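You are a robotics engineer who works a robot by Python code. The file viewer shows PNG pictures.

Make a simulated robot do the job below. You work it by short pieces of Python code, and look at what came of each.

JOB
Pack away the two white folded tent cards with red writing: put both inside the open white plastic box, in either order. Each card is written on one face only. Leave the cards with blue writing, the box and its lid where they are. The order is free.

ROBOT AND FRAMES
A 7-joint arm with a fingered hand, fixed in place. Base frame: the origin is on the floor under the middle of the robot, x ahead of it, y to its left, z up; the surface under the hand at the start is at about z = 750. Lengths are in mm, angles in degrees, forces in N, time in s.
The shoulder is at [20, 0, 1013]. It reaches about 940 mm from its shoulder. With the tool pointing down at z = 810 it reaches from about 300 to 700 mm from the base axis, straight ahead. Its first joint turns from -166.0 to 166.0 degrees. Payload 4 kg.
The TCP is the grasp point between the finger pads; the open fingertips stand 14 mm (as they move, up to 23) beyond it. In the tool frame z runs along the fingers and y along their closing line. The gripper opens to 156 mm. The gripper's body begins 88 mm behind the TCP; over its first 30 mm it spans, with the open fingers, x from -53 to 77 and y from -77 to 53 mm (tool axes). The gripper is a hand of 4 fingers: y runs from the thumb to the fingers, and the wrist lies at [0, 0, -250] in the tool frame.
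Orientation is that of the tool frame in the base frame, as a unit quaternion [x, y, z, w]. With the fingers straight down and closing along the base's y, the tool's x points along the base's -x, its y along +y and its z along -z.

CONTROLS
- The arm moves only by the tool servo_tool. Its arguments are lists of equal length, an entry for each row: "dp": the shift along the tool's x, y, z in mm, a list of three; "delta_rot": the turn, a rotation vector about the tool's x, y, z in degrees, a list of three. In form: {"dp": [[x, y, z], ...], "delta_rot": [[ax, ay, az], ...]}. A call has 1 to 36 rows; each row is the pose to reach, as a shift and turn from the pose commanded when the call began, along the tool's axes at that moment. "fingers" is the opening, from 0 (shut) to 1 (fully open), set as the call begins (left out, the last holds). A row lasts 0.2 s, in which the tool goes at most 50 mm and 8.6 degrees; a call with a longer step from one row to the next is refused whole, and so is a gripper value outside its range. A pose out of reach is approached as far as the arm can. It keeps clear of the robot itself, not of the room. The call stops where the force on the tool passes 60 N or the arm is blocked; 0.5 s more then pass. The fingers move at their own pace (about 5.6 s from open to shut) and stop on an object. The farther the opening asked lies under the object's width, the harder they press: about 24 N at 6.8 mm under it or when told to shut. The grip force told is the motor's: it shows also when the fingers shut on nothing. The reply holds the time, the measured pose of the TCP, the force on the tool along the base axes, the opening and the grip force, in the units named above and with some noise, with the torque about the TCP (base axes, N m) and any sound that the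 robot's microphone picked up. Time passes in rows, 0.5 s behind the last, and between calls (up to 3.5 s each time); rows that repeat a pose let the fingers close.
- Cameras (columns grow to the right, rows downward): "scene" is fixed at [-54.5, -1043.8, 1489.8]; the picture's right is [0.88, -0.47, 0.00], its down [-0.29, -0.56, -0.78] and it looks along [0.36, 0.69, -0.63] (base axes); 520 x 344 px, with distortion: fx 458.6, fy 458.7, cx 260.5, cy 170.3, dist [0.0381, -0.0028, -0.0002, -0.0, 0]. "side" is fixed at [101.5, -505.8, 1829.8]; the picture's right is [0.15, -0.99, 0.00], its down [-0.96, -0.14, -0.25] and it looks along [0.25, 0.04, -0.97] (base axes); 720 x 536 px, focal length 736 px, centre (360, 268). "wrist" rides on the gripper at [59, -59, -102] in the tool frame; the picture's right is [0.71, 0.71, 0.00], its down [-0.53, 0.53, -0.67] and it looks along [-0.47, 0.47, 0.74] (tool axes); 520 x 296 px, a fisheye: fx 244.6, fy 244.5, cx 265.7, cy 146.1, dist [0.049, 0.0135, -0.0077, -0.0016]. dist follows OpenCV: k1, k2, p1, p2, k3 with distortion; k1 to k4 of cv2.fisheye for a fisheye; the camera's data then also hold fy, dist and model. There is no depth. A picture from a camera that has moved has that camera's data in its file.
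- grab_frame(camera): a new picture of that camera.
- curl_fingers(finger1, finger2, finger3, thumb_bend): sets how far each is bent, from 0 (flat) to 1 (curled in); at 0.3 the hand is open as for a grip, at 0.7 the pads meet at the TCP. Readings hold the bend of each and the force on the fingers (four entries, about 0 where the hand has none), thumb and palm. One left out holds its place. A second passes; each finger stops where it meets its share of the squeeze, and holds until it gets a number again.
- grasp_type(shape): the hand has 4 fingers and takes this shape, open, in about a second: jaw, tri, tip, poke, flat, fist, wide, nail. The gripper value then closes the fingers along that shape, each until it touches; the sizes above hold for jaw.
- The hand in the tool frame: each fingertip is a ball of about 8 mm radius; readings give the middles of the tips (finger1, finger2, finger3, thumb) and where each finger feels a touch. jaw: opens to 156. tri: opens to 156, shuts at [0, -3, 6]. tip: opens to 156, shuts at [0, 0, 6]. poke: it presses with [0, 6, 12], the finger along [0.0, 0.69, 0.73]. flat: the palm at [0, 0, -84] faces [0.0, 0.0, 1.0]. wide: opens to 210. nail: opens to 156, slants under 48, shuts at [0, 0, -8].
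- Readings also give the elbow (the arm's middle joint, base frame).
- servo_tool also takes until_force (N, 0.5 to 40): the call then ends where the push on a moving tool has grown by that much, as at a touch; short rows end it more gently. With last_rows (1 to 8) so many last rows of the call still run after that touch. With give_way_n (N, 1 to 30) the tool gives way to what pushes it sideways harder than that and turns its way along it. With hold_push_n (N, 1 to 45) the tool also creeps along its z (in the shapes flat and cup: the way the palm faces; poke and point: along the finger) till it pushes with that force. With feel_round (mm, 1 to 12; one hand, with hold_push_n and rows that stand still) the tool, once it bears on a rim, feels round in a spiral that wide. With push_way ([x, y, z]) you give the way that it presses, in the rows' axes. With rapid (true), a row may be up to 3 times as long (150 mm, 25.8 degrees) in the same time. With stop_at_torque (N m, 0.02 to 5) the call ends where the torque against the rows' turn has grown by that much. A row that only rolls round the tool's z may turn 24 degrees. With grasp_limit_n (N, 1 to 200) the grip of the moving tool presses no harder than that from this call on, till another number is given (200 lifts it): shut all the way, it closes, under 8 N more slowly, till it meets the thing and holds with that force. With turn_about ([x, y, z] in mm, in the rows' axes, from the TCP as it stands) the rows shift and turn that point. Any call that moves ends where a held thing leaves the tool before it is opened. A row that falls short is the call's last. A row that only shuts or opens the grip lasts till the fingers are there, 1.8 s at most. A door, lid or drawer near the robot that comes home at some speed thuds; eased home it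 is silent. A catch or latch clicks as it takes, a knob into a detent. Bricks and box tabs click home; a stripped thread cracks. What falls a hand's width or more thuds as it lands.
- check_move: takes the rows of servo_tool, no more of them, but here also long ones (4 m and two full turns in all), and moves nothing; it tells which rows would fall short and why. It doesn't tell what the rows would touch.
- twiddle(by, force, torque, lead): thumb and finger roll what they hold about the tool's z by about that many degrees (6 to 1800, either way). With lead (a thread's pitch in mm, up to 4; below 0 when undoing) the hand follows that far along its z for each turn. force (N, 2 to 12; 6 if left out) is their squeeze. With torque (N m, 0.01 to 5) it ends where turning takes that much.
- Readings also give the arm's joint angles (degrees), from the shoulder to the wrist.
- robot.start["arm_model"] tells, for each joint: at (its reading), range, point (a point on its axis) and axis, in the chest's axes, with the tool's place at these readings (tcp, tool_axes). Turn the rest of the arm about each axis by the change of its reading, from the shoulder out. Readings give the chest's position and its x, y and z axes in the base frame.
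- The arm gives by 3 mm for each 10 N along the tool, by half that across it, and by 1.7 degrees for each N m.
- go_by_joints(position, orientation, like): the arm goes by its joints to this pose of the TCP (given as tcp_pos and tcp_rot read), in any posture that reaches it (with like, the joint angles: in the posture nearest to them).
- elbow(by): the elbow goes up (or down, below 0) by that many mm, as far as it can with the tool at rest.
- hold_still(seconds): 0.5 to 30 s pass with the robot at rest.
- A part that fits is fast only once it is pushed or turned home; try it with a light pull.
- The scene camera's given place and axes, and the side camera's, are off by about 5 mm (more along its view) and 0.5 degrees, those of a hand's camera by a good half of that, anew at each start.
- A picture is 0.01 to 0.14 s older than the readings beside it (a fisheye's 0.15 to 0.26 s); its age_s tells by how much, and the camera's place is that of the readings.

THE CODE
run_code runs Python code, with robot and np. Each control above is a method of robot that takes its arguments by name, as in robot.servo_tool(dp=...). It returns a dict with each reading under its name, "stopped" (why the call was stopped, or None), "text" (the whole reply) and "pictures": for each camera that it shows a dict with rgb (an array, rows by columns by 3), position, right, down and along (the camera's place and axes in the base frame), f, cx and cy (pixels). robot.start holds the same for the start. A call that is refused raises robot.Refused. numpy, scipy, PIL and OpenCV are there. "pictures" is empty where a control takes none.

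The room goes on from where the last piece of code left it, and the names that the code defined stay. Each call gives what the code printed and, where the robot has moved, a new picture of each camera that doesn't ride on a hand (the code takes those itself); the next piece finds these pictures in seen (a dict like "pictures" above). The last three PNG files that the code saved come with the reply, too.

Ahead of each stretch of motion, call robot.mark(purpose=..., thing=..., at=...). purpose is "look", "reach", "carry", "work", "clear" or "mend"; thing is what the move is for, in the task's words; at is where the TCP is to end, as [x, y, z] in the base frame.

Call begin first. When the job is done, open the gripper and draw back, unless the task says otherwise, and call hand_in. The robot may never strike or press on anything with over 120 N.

Request:
begin()

```text
The code runs in /workdir/runs/start0.
clock: 0.0
tcp_pos: [269.7, -436.3, 1105.5]
tcp_rot: [0.0, 1.0, 0.001, 0.001]
wrist_force: [0.4, -0.1, -0.6]
moment: [0.02, 0.0, 0.03]
finger_gap: 156.1
finger_force: 0.0
shape: jaw
bend: [0.3, 0.3, 0.3, 0.3]
finger forces: [0.0, 0.0, 0.0, 0.0, 0.1, 0.0]
fingertips: [[86.3, 0.4, 6.3], [-0.6, 86.0, 6.0], [-86.5, -0.4, 5.6], [0.0, -85.8, 6.0]]
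joint angles: [-73.2, -40.5, -96.3, 69.9, 138.8, -101.1, 55.3]
elbow: [-10.3, -216.2, 1260.2]
chest position: [-0.9, 0.5, 1012.4]
chest axes: [[1.0, 0.0002, 0.0], [-0.0002, 1.0, 0.0], [0.0, 0.0, 1.0]]
at 0 s; pictures: scene, side
```

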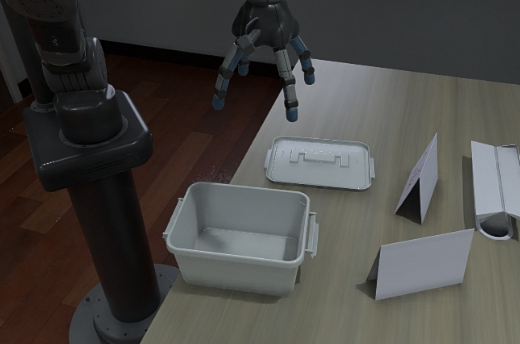

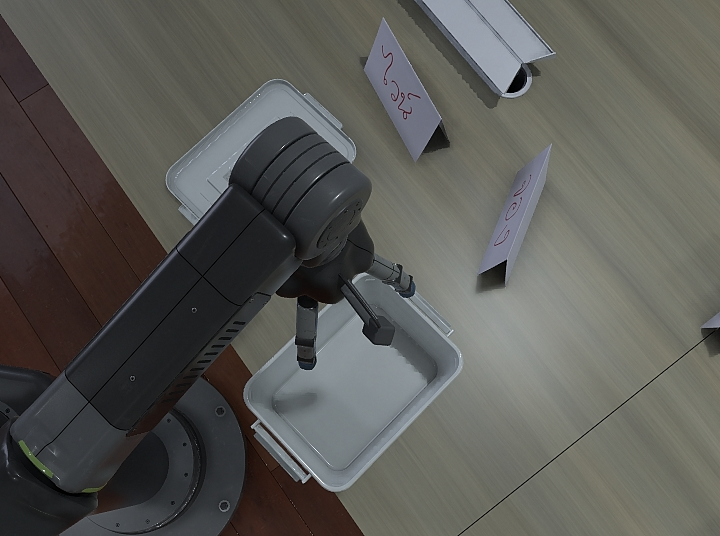

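```python
from PIL import Image
import cv2
print(robot.start.keys())
print(robot.start["arm_model"])
P={}
for c in ['scene','side','wrist']:
    r=robot.grab_frame(camera=c)
    print(r.keys())
    p=r['pictures'][c]; P[c]=p
    print({k:v for k,v in p.items() if k!='rgb'})
    im=Image.fromarray(p['rgb']); s=2 if c=='side' else 3
    im.resize((im.width*s,im.height*s),Image.LANCZOS).save(c+'.png')
```

```text
dict_keys(['stopped', 'text', 'clock', 'tcp_pos', 'tcp_rot', 'wrist_force', 'moment', 'finger_gap', 'finger_force', 'shape', 'bend', 'finger forces', 'fingertips', 'joint angles', 'elbow', 'chest position', 'chest axes', 'pictures', 'arm_model'])
{'at': [-73.21, -40.52, -96.32, 69.91, 138.83, -101.12, 55.33], 'range': [[-164.0, 164.0], [-84.0, 118.0], [-147.0, 147.0], [2.0, 147.0], [-164.0, 164.0], [-115.0, 55.0], [-172.0, 172.0]], 'point': [[20.0, 0.0, -164.7], [20.0, 0.0, 0.0], [1.7, -60.8, 74.3], [-6.6, -216.3, 244.9], [69.0, -298.4, 295.1], [268.8, -436.8, 343.1], [268.9, -436.9, 273.1]], 'axis': [[0.0, 0.0, -1.0], [-0.9574, 0.2889, 0.0], [-0.1877, -0.622, 0.7602], [0.3237, 0.6916, 0.6457], [0.8065, -0.5585, 0.194], [-0.5694, -0.8221, 0.0001], [0.0009, -0.0008, -1.0]], 'slides': [False, False, False, False, False, False, False], 'tcp': [269.1, -437.0, 92.8], 'tool_axes': [[-1.0, 0.0006, -0.0009], [0.0006, 1.0, -0.0008], [0.0009, -0.0008, -1.0]]}
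dict_keys(['stopped', 'text', 'taken', 'pictures'])
{'position': array([  -54.5, -1043.8,  1489.8]), 'right': array([ 0.8839, -0.4677,  0.    ]), 'down': array([-0.2937, -0.555 , -0.7783]), 'along': array([ 0.364 ,  0.6879, -0.6279]), 'f': 458.6, 'cx': 260.5, 'cy': 170.3, 'fy': 458.7, 'dist': array([ 0.0381, -0.0028, -0.0002, -0.    ,  0.    ]), 'model': 'radial', 'age_s': 0.132}
dict_keys(['stopped', 'text', 'taken', 'pictures'])
{'position': array([ 101.5, -505.8, 1829.8]), 'right': array([ 0.1454, -0.9894,  0.    ]), 'down': array([-0.9577, -0.1408, -0.2511]), 'along': array([ 0.2484,  0.0365, -0.968 ]), 'f': 736.3, 'cx': 360.0, 'cy': 268.0, 'age_s': 0.099}
dict_keys(['stopped', 'text', 'taken', 'pictures'])
{'position': array([ 210.9, -496.2, 1207.4]), 'right': array([-0.7062,  0.708 ,  0.    ]), 'down': array([0.5264, 0.525 , 0.6687]), 'along': array([ 0.4734,  0.4723, -0.7436]), 'f': 244.6, 'cx': 265.7, 'cy': 146.1, 'fy': 244.5, 'dist': array([ 0.049 ,  0.0135, -0.0077, -0.0016]), 'model': 'fisheye', 'age_s': 0.201}
at 0 s; pictures: scene.png, side.png, wrist.png
```

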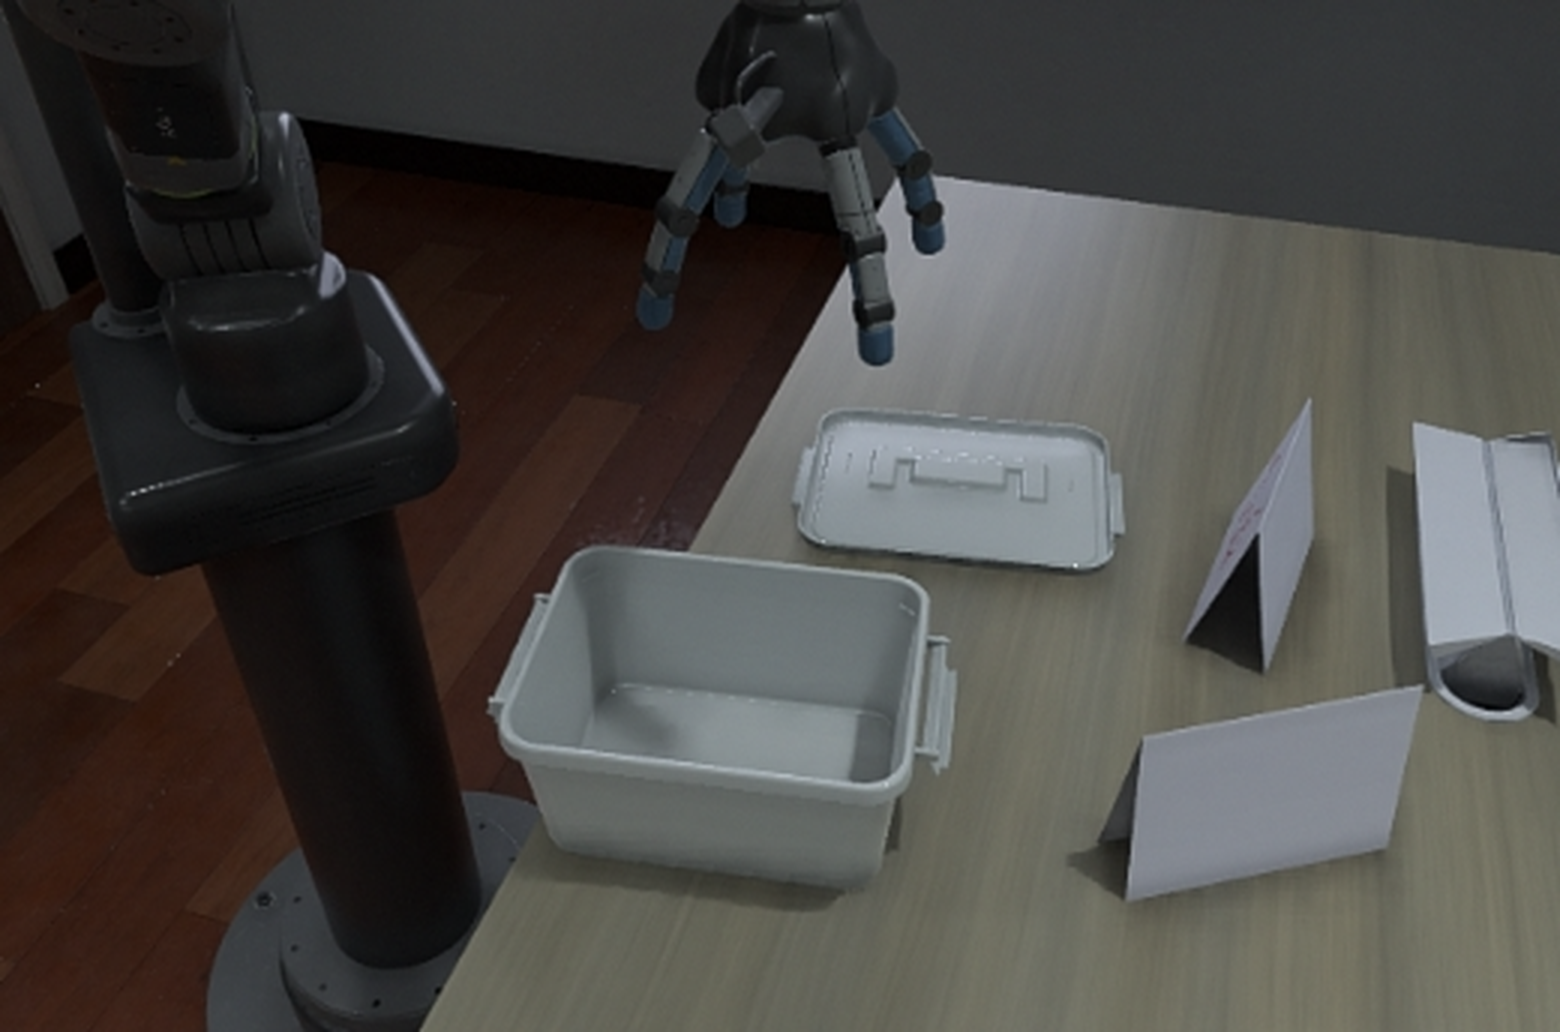

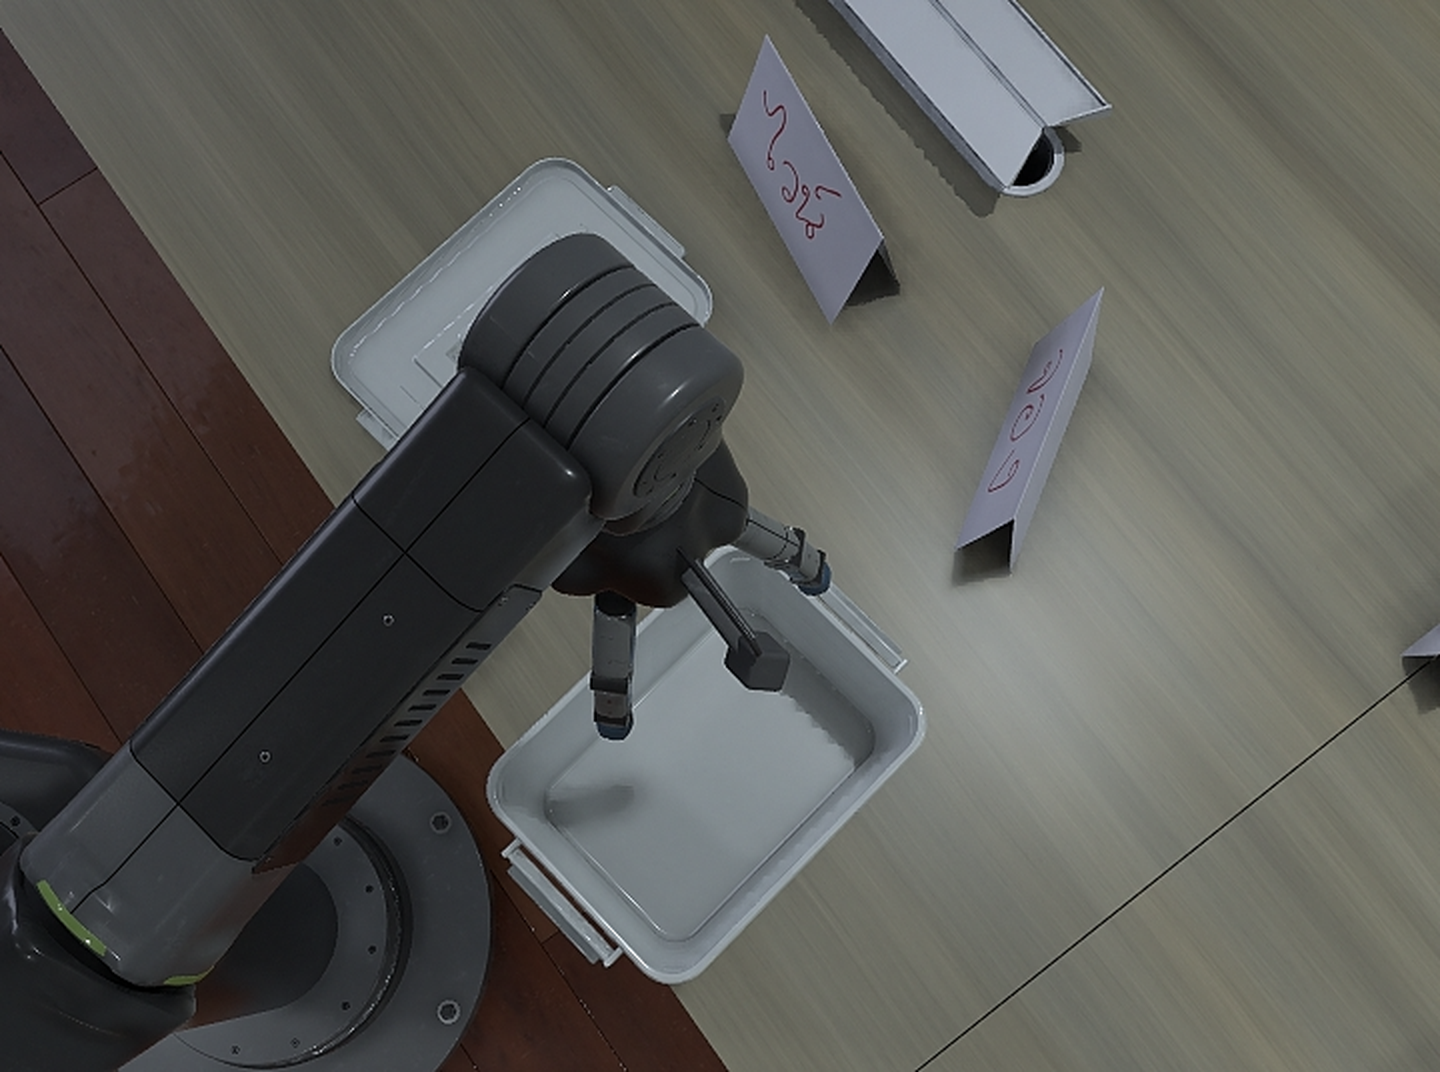

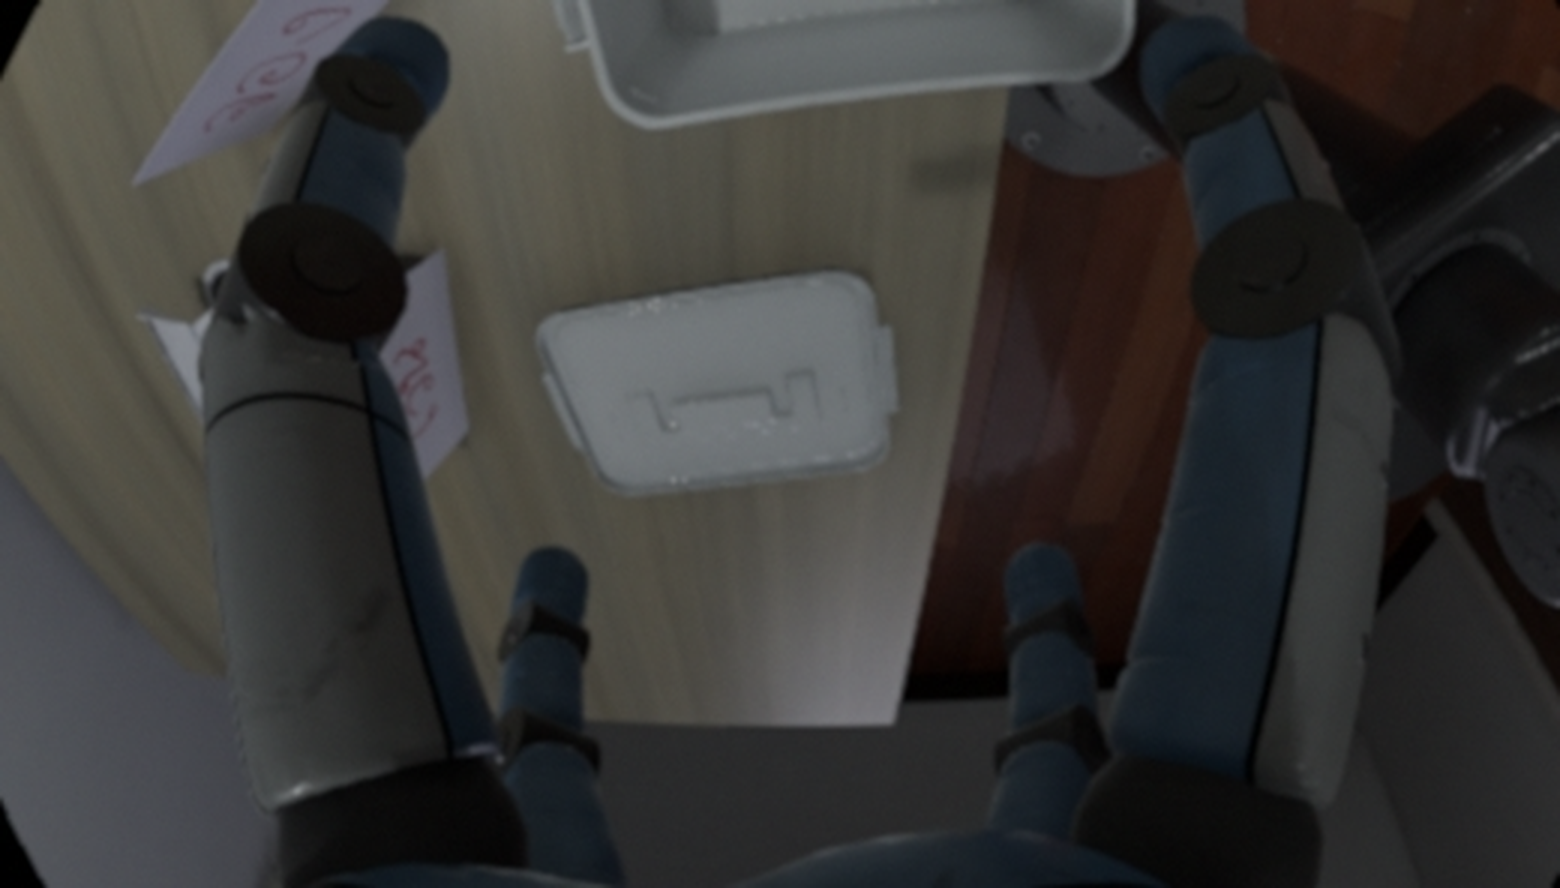

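```python
from scipy.spatial.transform import Rotation as Rot
def avg(c,n=6):
    ps=[robot.grab_frame(camera=c)['pictures'][c] for _ in range(n)]
    p=dict(ps[-1]); p['rgb']=np.mean([q['rgb'].astype(float) for q in ps],0).round().astype(np.uint8); return p
def KD(p):
    K=np.array([[p['f'],0,p['cx']],[0,p.get('fy',p['f']),p['cy']],[0,0,1.]]); return K,np.array(p.get('dist',np.zeros(5)),float)
def Rc(p): return np.stack([p['right'],p['down'],p['along']],1)
def ray(p,uv):
    K,D=KD(p); a=np.array(uv,float).reshape(1,1,2)
    n=(cv2.fisheye.undistortPoints(a,K,D) if p.get('model')=='fisheye' else cv2.undistortPoints(a,K,D)).ravel()
    d=Rc(p)@np.array([n[0],n[1],1]); return np.array(p['position'],float),d/np.linalg.norm(d)
def proj(p,X):
    K,D=KD(p); X=(np.array(X,float).reshape(-1,3)-p['position'])@Rc(p)
    if p.get('model')=='fisheye': return cv2.fisheye.projectPoints(X.reshape(-1,1,3),np.zeros(3),np.zeros(3),K,D)[0].reshape(-1,2)
    return cv2.projectPoints(X,np.zeros(3),np.zeros(3),K,D)[0].reshape(-1,2)
def onz(p,uv,z):
    o,d=ray(p,uv); return o+d*(z-o[2])/d[2]
def tri(*obs):
    A=np.zeros((3,3));b=np.zeros(3);rs=[ray(p,uv) for p,uv in obs]
    for o,d in rs:
        M=np.eye(3)-np.outer(d,d);A+=M;b+=M@o
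    X=np.linalg.solve(A,b); return X,[round(float(np.linalg.norm(np.cross(X-o,d))),1) for o,d in rs]
def crop(p,box,s,name,gain=1.0,pts=None):
    a=np.clip(p['rgb'].astype(float)*gain,0,255).astype(np.uint8)
    x0,y0,x1,y1=box
    a=cv2.resize(a[y0:y1,x0:x1],None,fx=s,fy=s,interpolation=cv2.INTER_CUBIC)
    for x in range((x0//20+1)*20,x1,20):
        u=int((x-x0+.5)*s); cv2.line(a,(u,0),(u,8),(255,255,0),1); cv2.putText(a,str(x),(u-12,20),0,.4,(255,255,0),1)
    for y in range((y0//20+1)*20,y1,20):
        v=int((y-y0+.5)*s); cv2.line(a,(0,v),(8,v),(255,255,0),1); cv2.putText(a,str(y),(10,v+4),0,.4,(255,255,0),1)
    if pts is not None:
        for u,v in pts: cv2.circle(a,(int((u-x0+.5)*s),int((v-y0+.5)*s)),3,(0,255,0),-1)
    Image.fromarray(a).save(name)
for c in P: P[c]=avg(c)
np.set_printoptions(precision=1,suppress=True)
sc=lambda u,v:((u+.5)/3-.5,(v+.5)/3-.5); sd=lambda u,v:((u+.5)/2-.5,(v+.5)/2-.5)
pairs={'A r far':((1310,400),(767,35)),'A r near':((1259,535),(882,238)),'A bl near':((1185,640),(833,322)),'A br near':((1265,672),(899,290)),
'B r near':((1143,738),(1014,519)),'B r far':((1422,686),(1103,288)),'B br near':((1128,899),(1010,573)),'B bl near':((1100,840),(957,549)),'B br far':((1388,847),(1093,360))}
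for k,(a,b) in pairs.items(): print(k,*tri((P['scene'],sc(*a)),(P['side'],sd(*b))))
crop(P['scene'],(350,120,520,310),6,'a.png',1.3)
crop(P['side'],(340,0,580,300),4,'b.png',1.3)
crop(P['side'],(230,260,480,500),5,'c.png',1.3)
```

```text
A r far [ 722.7 -448.9  883.6] [0.3, 0.3]
A r near [ 577.1 -551.1  879.5] [0.5, 0.5]
A bl near [ 557.7 -527.5  767.3] [1.1, 1.1]
A br near [ 594.8 -575.2  759.2] [0.3, 0.3]
B r near [ 385.  -661.9  882.5] [0.1, 0.1]
B r far [ 559.6 -707.1  883.1] [0.1, 0.1]
B br near [ 380.5 -683.7  757.4] [0.3, 0.3]
B bl near [ 391.6 -641.8  761.3] [0.3, 0.3]
B br far [ 557.2 -729.9  757. ] [1.9, 1.9]
at 0 s; pictures: a.png, b.png, c.png
```

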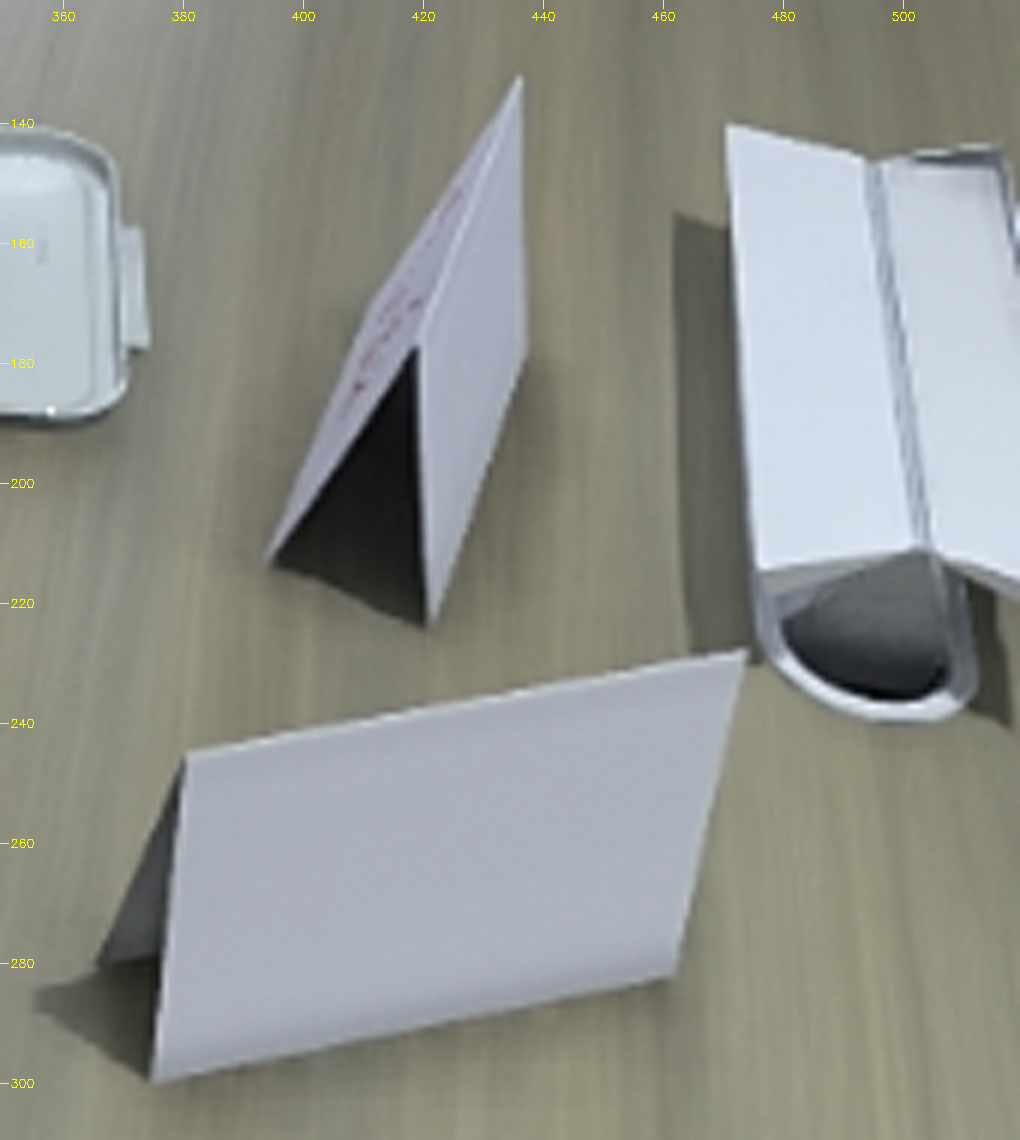

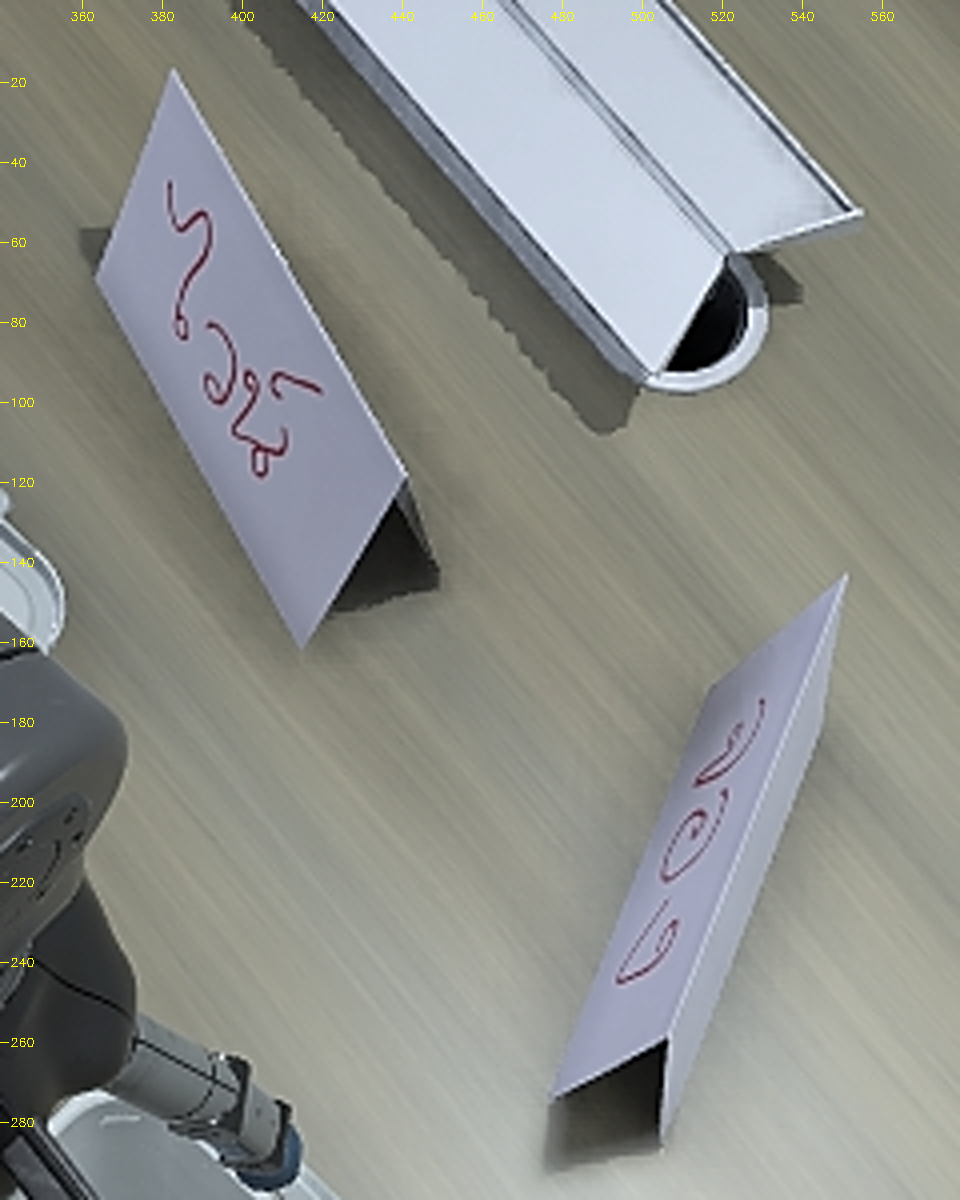

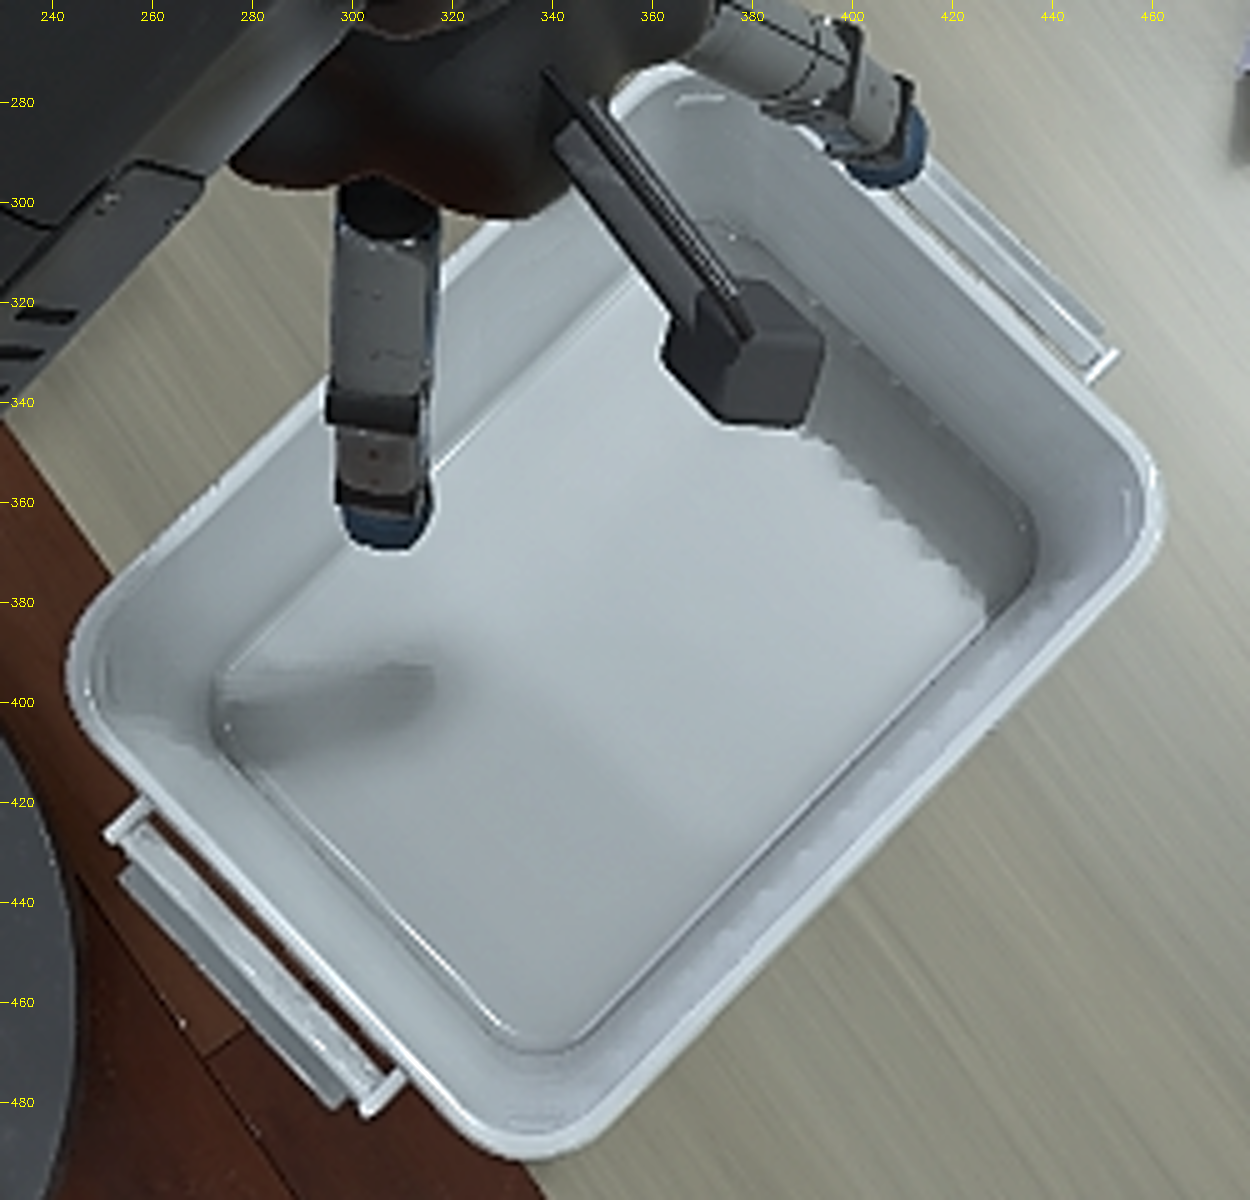

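```python
S=robot.start
R0=Rot.from_quat(S['tcp_rot']); tips=np.array(S['tcp_pos'])+R0.apply(np.array(S['fingertips']))
print(tips)
crop(P['scene'],(190,30,340,140),8,'a.png',1.5,proj(P['scene'],tips))
crop(P['side'],(280,250,440,390),7,'b.png',1.5,proj(P['side'],tips))
crop(P['scene'],(155,170,330,305),8,'c.png',1.4)
print(proj(P['scene'],tips),proj(P['side'],tips),proj(P['wrist'],tips)*3)
for k,(a,b) in {'latch L near':((491,712),(608,964)),'latch L far':((536,597),(503,853)),'latch R near':((938,755),(906,661))}.items(): print(k,*tri((P['scene'],sc(*a)),(P['side'],sd(*b))))
print(proj(P['wrist'],[[559.6,-707.1,883.1],[557.7,-527.5,760]])*3)
```

```text
[[ 183.4 -435.9 1099. ]
 [ 270.3 -350.3 1099.7]
 [ 356.2 -436.7 1100.1]
 [ 269.7 -522.1 1099.3]]
[[215.2 107.2]
 [240.1  73.7]
 [305.3  83. ]
 [287.6 118.9]] [[302.3 364. ]
 [233.8 267.8]
 [330.1 200.8]
 [399.9 292.2]] [[1198.9   80.9]
 [1040.6  580.5]
 [ 556.3  581.4]
 [ 407.2   80.9]]
latch L near [  62.1 -438.8  854.8] [1.3, 1.3]
latch L far [ 120.4 -361.5  864. ] [1.1, 1.1]
latch R near [ 283.1 -603.6  862.8] [0.0, 0.0]
[[117.1 190.8]
 [427.2 254.1]]
at 0 s; pictures: a.png, b.png, c.png
```

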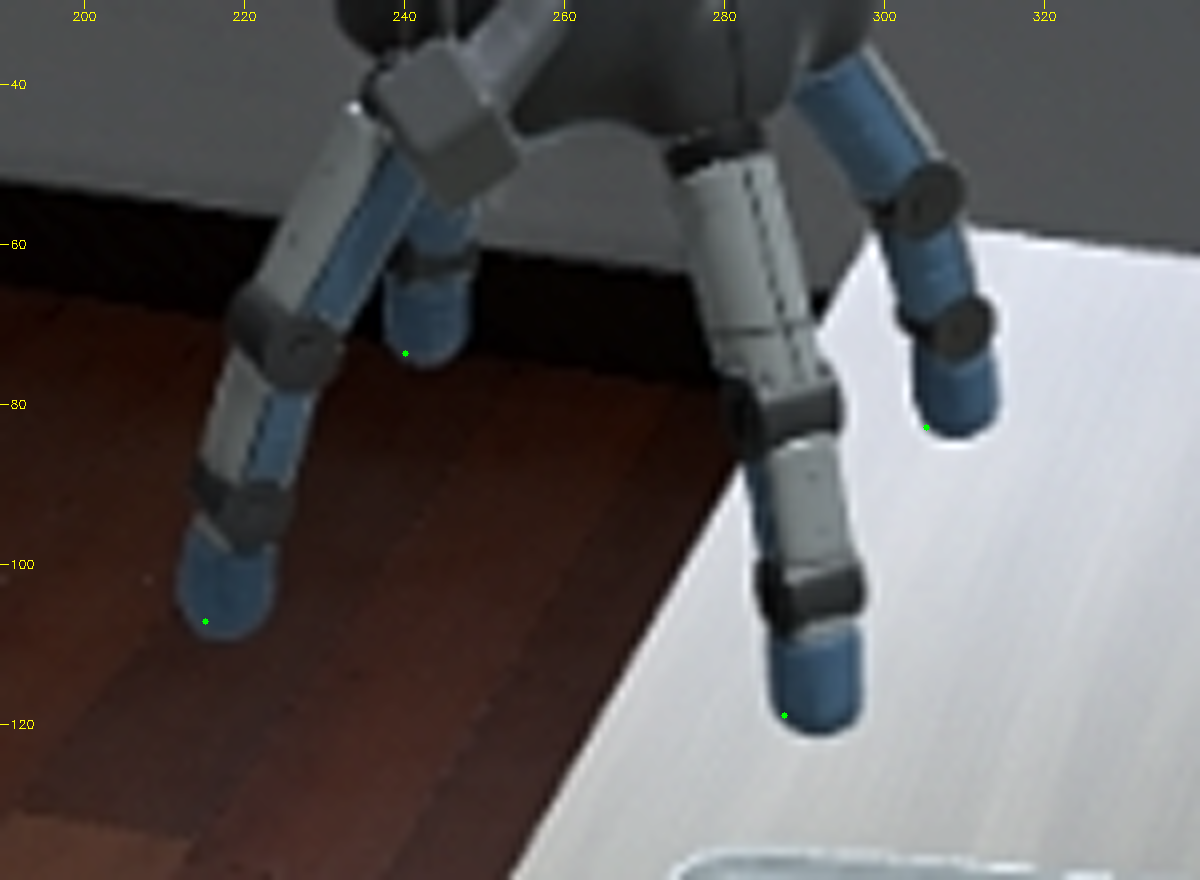

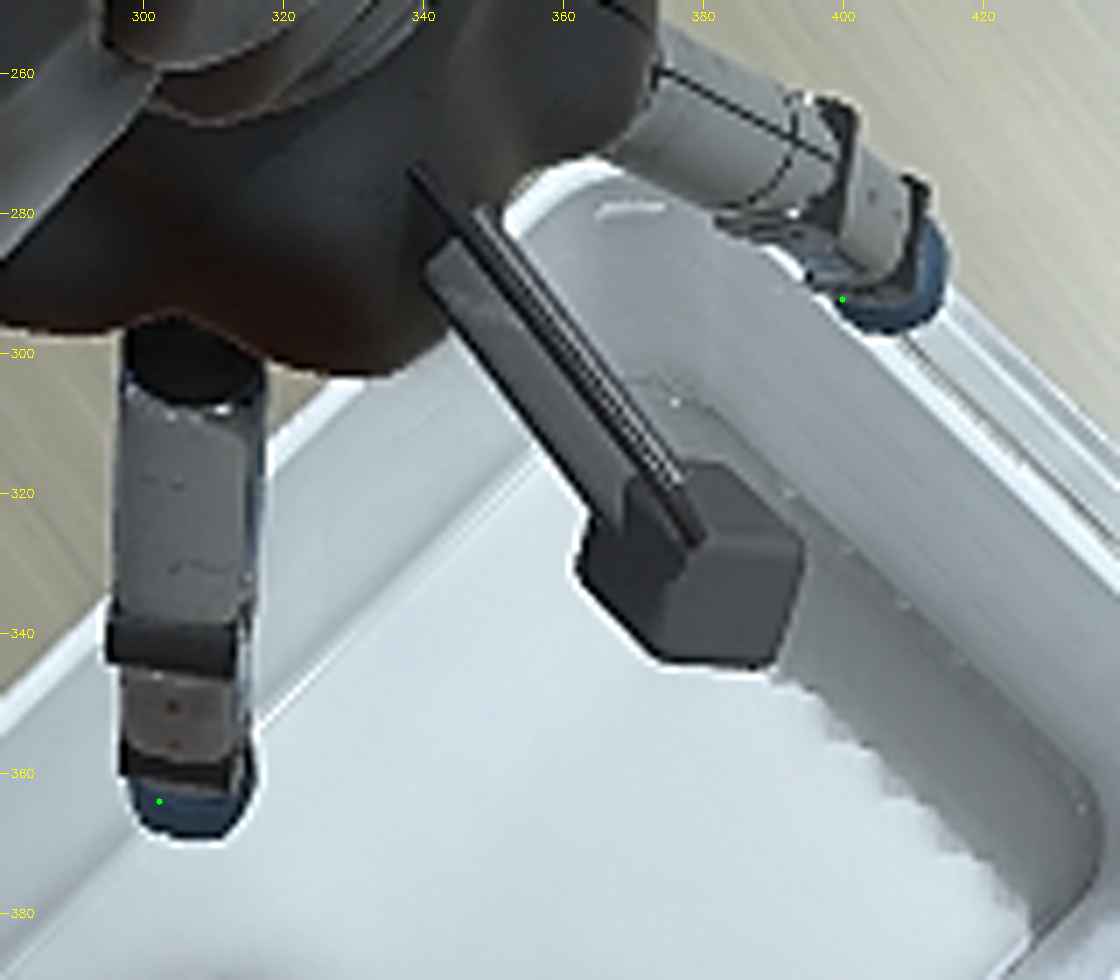

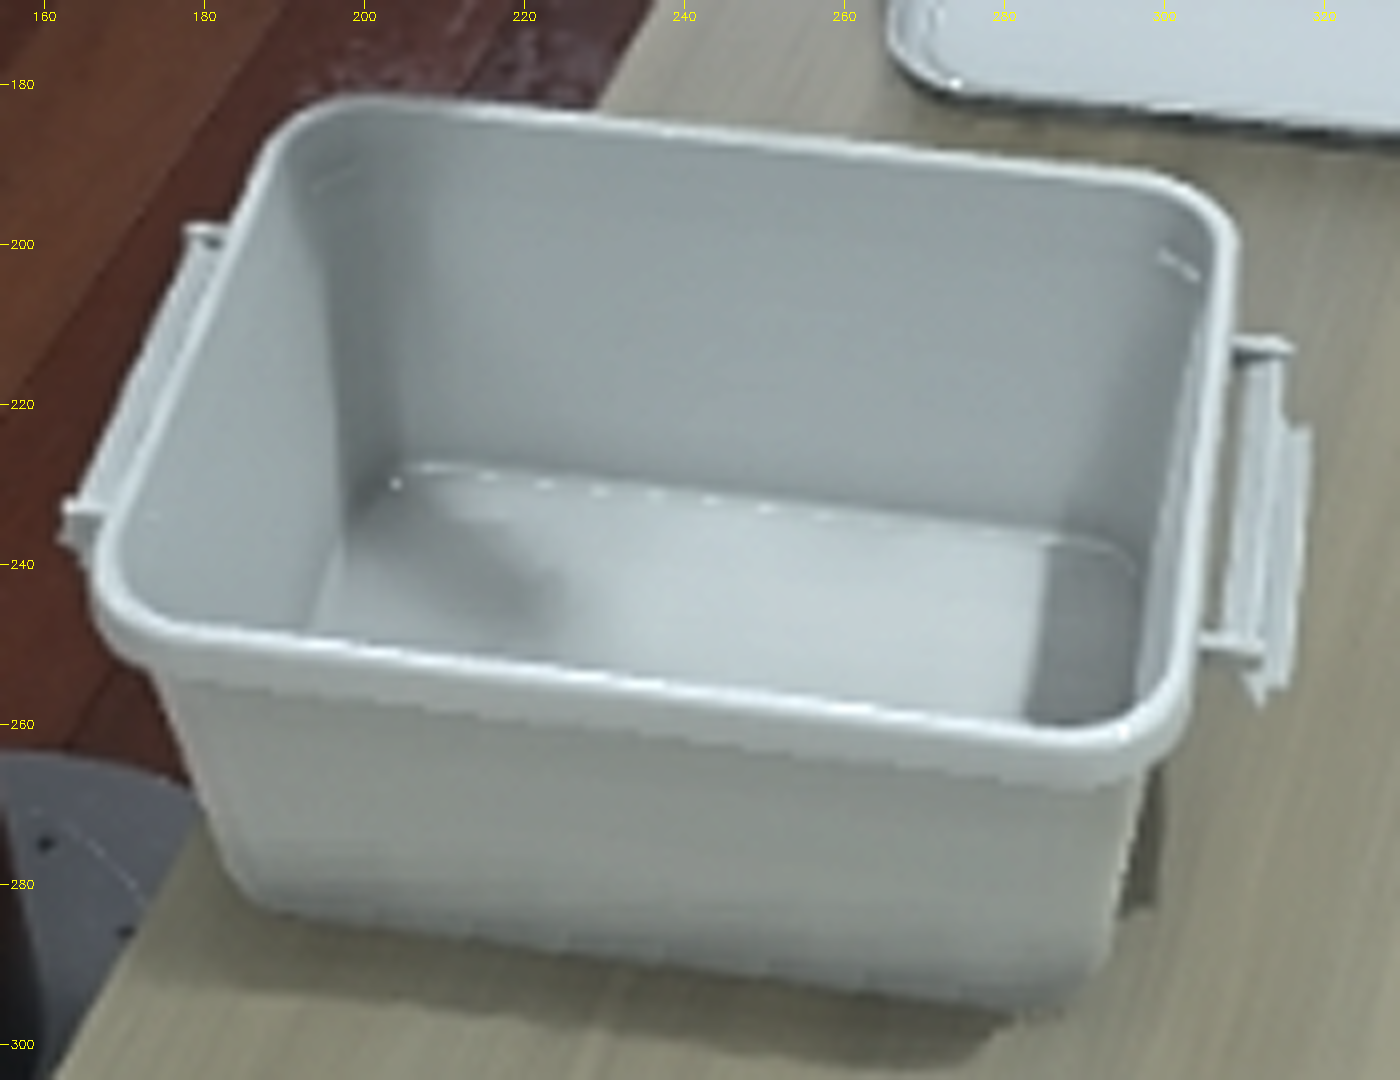

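```python
from scipy.optimize import least_squares
def adj(p,v):
    q=dict(p); R=Rot.from_rotvec(np.radians(v[3:])).as_matrix()@Rc(p)
    q['position']=p['position']+v[:3]; q['right'],q['down'],q['along']=R.T; return q
def cr(box,s): return lambda u,v:(box[0]+u/s-.5,box[1]+v/s-.5)
a=cr((350,120),6); b=cr((340,0),4); w=sc
def card(v,zt):
    x,y,th,L,H,W=v; e=np.array([np.cos(np.radians(th)),np.sin(np.radians(th)),0]); n=np.array([-e[1],e[0],0]); c=np.array([x,y,zt]); up=np.array([0,0,H])
    return {'rn':c-e*L/2+up,'rf':c+e*L/2+up,'ln':c-e*L/2+n*W/2,'lf':c+e*L/2+n*W/2,'bn':c-e*L/2-n*W/2,'bf':c+e*L/2-n*W/2}
obsA=[('scene','rf',a(520,75)),('scene','rn',a(419,343)),('scene','ln',a(266,566)),('scene','bn',a(430,629)),('scene','bf',a(528,352)),
('side','rf',b(173,68)),('side','rn',b(407,475)),('side','lf',b(96,276)),('side','ln',b(304,650)),('side','bn',b(440,578)),('wrist','ln',w(442,249)),('wrist','lf',w(468,431))]
obsB=[('scene','rf',a(748,650)),('scene','rn',a(187,754)),('scene','ln',a(97,965)),('scene','bn',a(154,1083)),('scene','bf',a(677,975)),
('side','rf',b(848,573)),('side','rn',b(668,1036)),('side','lf',b(711,688)),('side','ln',b(552,1099)),('side','bn',b(662,1148)),('side','bf',b(826,722)),('wrist','rf',w(132,186))]
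tobs=[('scene',0,(218,104)),('scene',1,(242.6,70.6)),('scene',2,(308.8,79.2)),('scene',3,(291.5,115.7)),('side',0,(307.3,361)),('side',3,(406.3,288.8)),
('wrist',0,w(1200,75)),('wrist',1,w(1041,578)),('wrist',2,w(554,580)),('wrist',3,w(393,72))]
c1=cr((155,170),8); c2=cr((230,260),5)
# middle of the rim's top; sides: +n (far), -n (near), -e (left), +e (right)
rim=[('scene','+n',c1(450,108)),('scene','+n',c1(800,146)),('scene','+n',c1(1120,178)),('scene','-n',c1(220,634)),('scene','-n',c1(600,679)),('scene','-n',c1(1020,733)),
('scene','-e',c1(243,200)),('scene','-e',c1(123,500)),('scene','+e',c1(1225,290)),('scene','+e',c1(1186,640)),
('side','+n',c2(160,543)),('side','+n',c2(310,403)),('side','+n',c2(470,252)),('side','-n',c2(650,1092)),('side','-n',c2(900,826)),('side','-n',c2(1100,612)),
('side','-e',c2(140,778)),('side','-e',c2(430,1089)),('side','+e',c2(900,210)),('side','+e',c2(1090,399)),
('wrist','+n',w(700,119)),('wrist','+n',w(880,97)),('wrist','+n',w(1040,80)),('wrist','+e',w(596,50))]
floor=[('side','+n',c2(260,637)),('side','+n',c2(600,308)),('side','-n',c2(620,1000)),('side','-n',c2(960,652)),('side','-e',c2(270,790)),('side','-e',c2(480,1005)),('side','+e',c2(830,305)),('side','+e',c2(980,452))]
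def boxres(C,lst,x,y,th,L,W,z):
    e=np.array([np.cos(np.radians(th)),np.sin(np.radians(th))]); n=np.array([-e[1],e[0]]); r=[]
    for c,s,uv in lst:
        q=onz(C[c],uv,z)[:2]-[x,y]; sg=1 if s[0]=='+' else -1
        r.append((sg*q@e-L/2 if s[1]=='e' else sg*q@n-W/2)/1.2)
    return r
def cams(v): return {'scene':adj(P['scene'],v[:6]),'side':adj(P['side'],v[6:12]),'wrist':adj(P['wrist'],v[12:18])}
def res(v):
    C=cams(v); zt=v[18]; r=list(v[:18]/np.array([5,5,5,.5,.5,.5]*2+[3,3,3,.35,.35,.35])); r.append((zt-750)/5)
    for ob,cv in((obsA,v[19:25]),(obsB,v[25:31])):
        m=card(cv,zt)
        for c,k,uv in ob: r+=list((proj(C[c],m[k])[0]-uv)/.6)
    for c,i,uv in tobs: r+=list((proj(C[c],tips[i])[0]-uv)/(2.5 if c=='wrist' else .9))
    r+=boxres(C,rim,*v[31:37]); r+=boxres(C,floor,*v[31:34],v[37],v[38],zt+3)
    return np.array(r)
v0=np.r_[np.zeros(18),755,650,-500,35,180,125,60,472,-685,-14,180,125,45,200,-485,-37,260,190,870,220,150]
f=least_squares(res,v0,loss='soft_l1'); v=f.x; sg=np.sqrt(np.diag(np.linalg.inv(f.jac.T@f.jac)))
np.set_printoptions(precision=2,suppress=True)
print(v[:18],'\nzt',v[18],sg[18],'\nA',v[19:25],sg[19:25],'\nB',v[25:31],sg[25:31],'\nbox',v[31:],sg[31:]); print(res(v))
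V=v.copy(); C=cams(V)
```

```text
[-0.02  1.92 -8.19  0.18  0.21  0.21  2.48  1.72 -1.28  0.28  0.48 -0.01
  0.31  1.5  -0.74  0.09 -0.05 -0.02] 
zt 749.1185437000884 2.9852131428119555 
A [ 646.03 -492.79   35.06  180.35  125.55   61.59] [2.81 1.85 0.31 1.4  1.41 1.24] 
B [ 468.72 -678.68  -14.42  180.96  126.08   45.6 ] [2.02 1.54 0.3  1.22 1.49 1.09] 
box [ 196.99 -477.02  -36.9   243.59  182.46  869.31  214.06  145.59] [1.09 1.2  0.33 1.59 1.27 2.18 2.58 1.44]
[-0.    0.38 -1.64  0.37  0.42  0.42  0.5   0.34 -0.26  0.57  0.97 -0.03
  0.1   0.5  -0.25  0.26 -0.15 -0.05 -0.18  0.39  0.9  -0.31 -0.16 -0.66
  2.73  0.31  0.2  -0.43 -0.56 -0.47 -0.06 -0.51 -0.76  0.42  0.17  0.13
 -1.14  1.11  1.38  0.35  0.29  0.09  0.2  -0.13  0.01 -0.23 -0.08 -0.51
 -0.06  0.15 -0.59  0.32 -0.37 -0.09 -0.03  0.7   0.3   0.81 -1.64 -0.86
  0.35  0.82 -1.09 -1.    1.83 -0.25 -0.4  -0.01 -0.04  0.49 -0.01 -0.08
  0.52 -0.55 -0.24  0.83 -0.11 -0.64  0.06 -0.13 -0.23 -0.11  0.2  -0.22
  0.06  0.82  0.41 -0.44 -1.06 -0.72 -0.77 -1.05 -0.53  1.66 -0.39 -0.56
 -0.09  1.31  0.56  0.01  2.66  1.43  0.24  0.47  0.8  -0.1  -0.79 -0.11
  1.12 -0.43 -0.25  0.38 -0.17 -0.06 -0.13 -0.86 -1.92  1.17  1.24]
at 0 s; pictures: none, as the robot has not moved
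```

```python
ZT=V[18]; cA=V[19:25].copy(); cB=V[25:31].copy(); BX=V[31:].copy()
# finger joints in tool frame from the wrist picture
for uv in [(1222,92),(1275,268),(1200,800)]:
    o,d=ray(C['wrist'],w(*uv)); o=R0.inv().apply(o-S['tcp_pos']); d=R0.inv().apply(d); print(o+d*(-10-o[1])/d[1])
def en(th):
    e=np.array([np.cos(np.radians(th)),np.sin(np.radians(th)),0]); return e,np.array([-e[1],e[0],0])
UP=np.array([0,0,1.])
def toolR(th,phi,psi):
    e,n=en(th); ph,ps=np.radians([phi,psi])
    inpl=np.sin(ps)*e-np.cos(ps)*UP
    z=np.cos(ph)*inpl-np.sin(ph)*n
    cam=-(np.cos(ps)*e+np.sin(ps)*UP)   # tool (1,-1)/sqrt2
    oth=np.cross(z,cam)                 # tool (1,1)/sqrt2
    return Rot.from_matrix(np.stack([(cam+oth)/2**.5,(oth-cam)/2**.5,z],1))
cmd=[np.array([269.5,-436.6,1105.4]),Rot.from_quat([0,1,0,0])]
def rel(poses):
    p0,R=cmd
    return dict(dp=[R.inv().apply(p-p0).tolist() for p,_ in poses],delta_rot=[np.degrees((R.inv()*Q).as_rotvec()).tolist() for _,Q in poses])
SH=np.array([20,0,1013.])
def grasp(c,phi,psi,s,D,off):
    e,n=en(c[2]); R=toolR(c[2],phi,psi); M=np.array([c[0],c[1],ZT+c[4]-D])-s*e+off*n
    return M-R.apply([0,0,12.5]),R
for nm,c,args in [('A',cA,(22,20,20,36,8)),('A',cA,(21,22,20,36,8)),('A',cA,(20,22,25,36,7)),('A',cA,(23,20,20,36,9)),('B',cB,(11,25,30,38,1)),('B',cB,(12,25,35,38,1)),('B',cB,(10,25,25,38,1))]:
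    p,R=grasp(c,*args); print(nm,args,p,np.linalg.norm(p+R.apply([0,0,-250])-SH)); print('  ',robot.check_move(**rel([(p+[0,0,60]-R.apply([0,0,40]),R),(p,R)]))['text'])
```

```text
[ 80.78 -10.   -19.92]
[ 69.5  -10.   -49.73]
[ 45.73 -10.   -87.53]
A (22, 20, 20, 36, 8) [ 619.13 -496.17  849.56] 670.8534867408608
   every row is in reach
fingertips at the last pose, as now bent (base frame): [[549.0, -480.0, 803.0], [643.0, -414.0, 845.0], [694.0, -516.0, 888.0], [601.0, -581.0, 846.0]]
A (21, 22, 20, 36, 8) [ 618.91 -496.57  849.49] 673.3602041182511
   every row is in reach
fingertips at the last pose, as now bent (base frame): [[550.0, -479.0, 802.0], [642.0, -414.0, 848.0], [694.0, -517.0, 888.0], [601.0, -582.0, 843.0]]
A (20, 22, 25, 36, 7) [ 615.49 -500.44  849.56] 677.7235898011
   every row is in reach
fingertips at the last pose, as now bent (base frame): [[546.0, -483.0, 803.0], [638.0, -418.0, 849.0], [691.0, -521.0, 888.0], [598.0, -585.0, 842.0]]
A (23, 20, 20, 36, 9) [ 618.46 -495.17  849.48] 665.7139831352321
   every row is in reach
fingertips at the last pose, as now bent (base frame): [[549.0, -479.0, 802.0], [642.0, -414.0, 844.0], [693.0, -515.0, 889.0], [600.0, -580.0, 847.0]]
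B (11, 25, 30, 38, 1) [ 435.49 -666.64  848.32] 681.0101439694531
   every row is in reach
fingertips at the last pose, as now bent (base frame): [[404.0, -599.0, 808.0], [510.0, -626.0, 859.0], [471.0, -739.0, 880.0], [364.0, -712.0, 829.0]]
B (12, 25, 35, 38, 1) [ 430.72 -665.19  848.28] 674.531975190641
   every row is in reach
fingertips at the last pose, as now bent (base frame): [[399.0, -598.0, 807.0], [506.0, -625.0, 858.0], [466.0, -738.0, 881.0], [359.0, -710.0, 830.0]]
B (10, 25, 25, 38, 1) [ 440.26 -668.09  848.35] 687.5162113498108
   every row is in reach
fingertips at the last pose, as now bent (base frame): [[408.0, -600.0, 809.0], [515.0, -627.0, 860.0], [476.0, -741.0, 879.0], [369.0, -714.0, 828.0]]
at 0 s; pictures: scene, side
```

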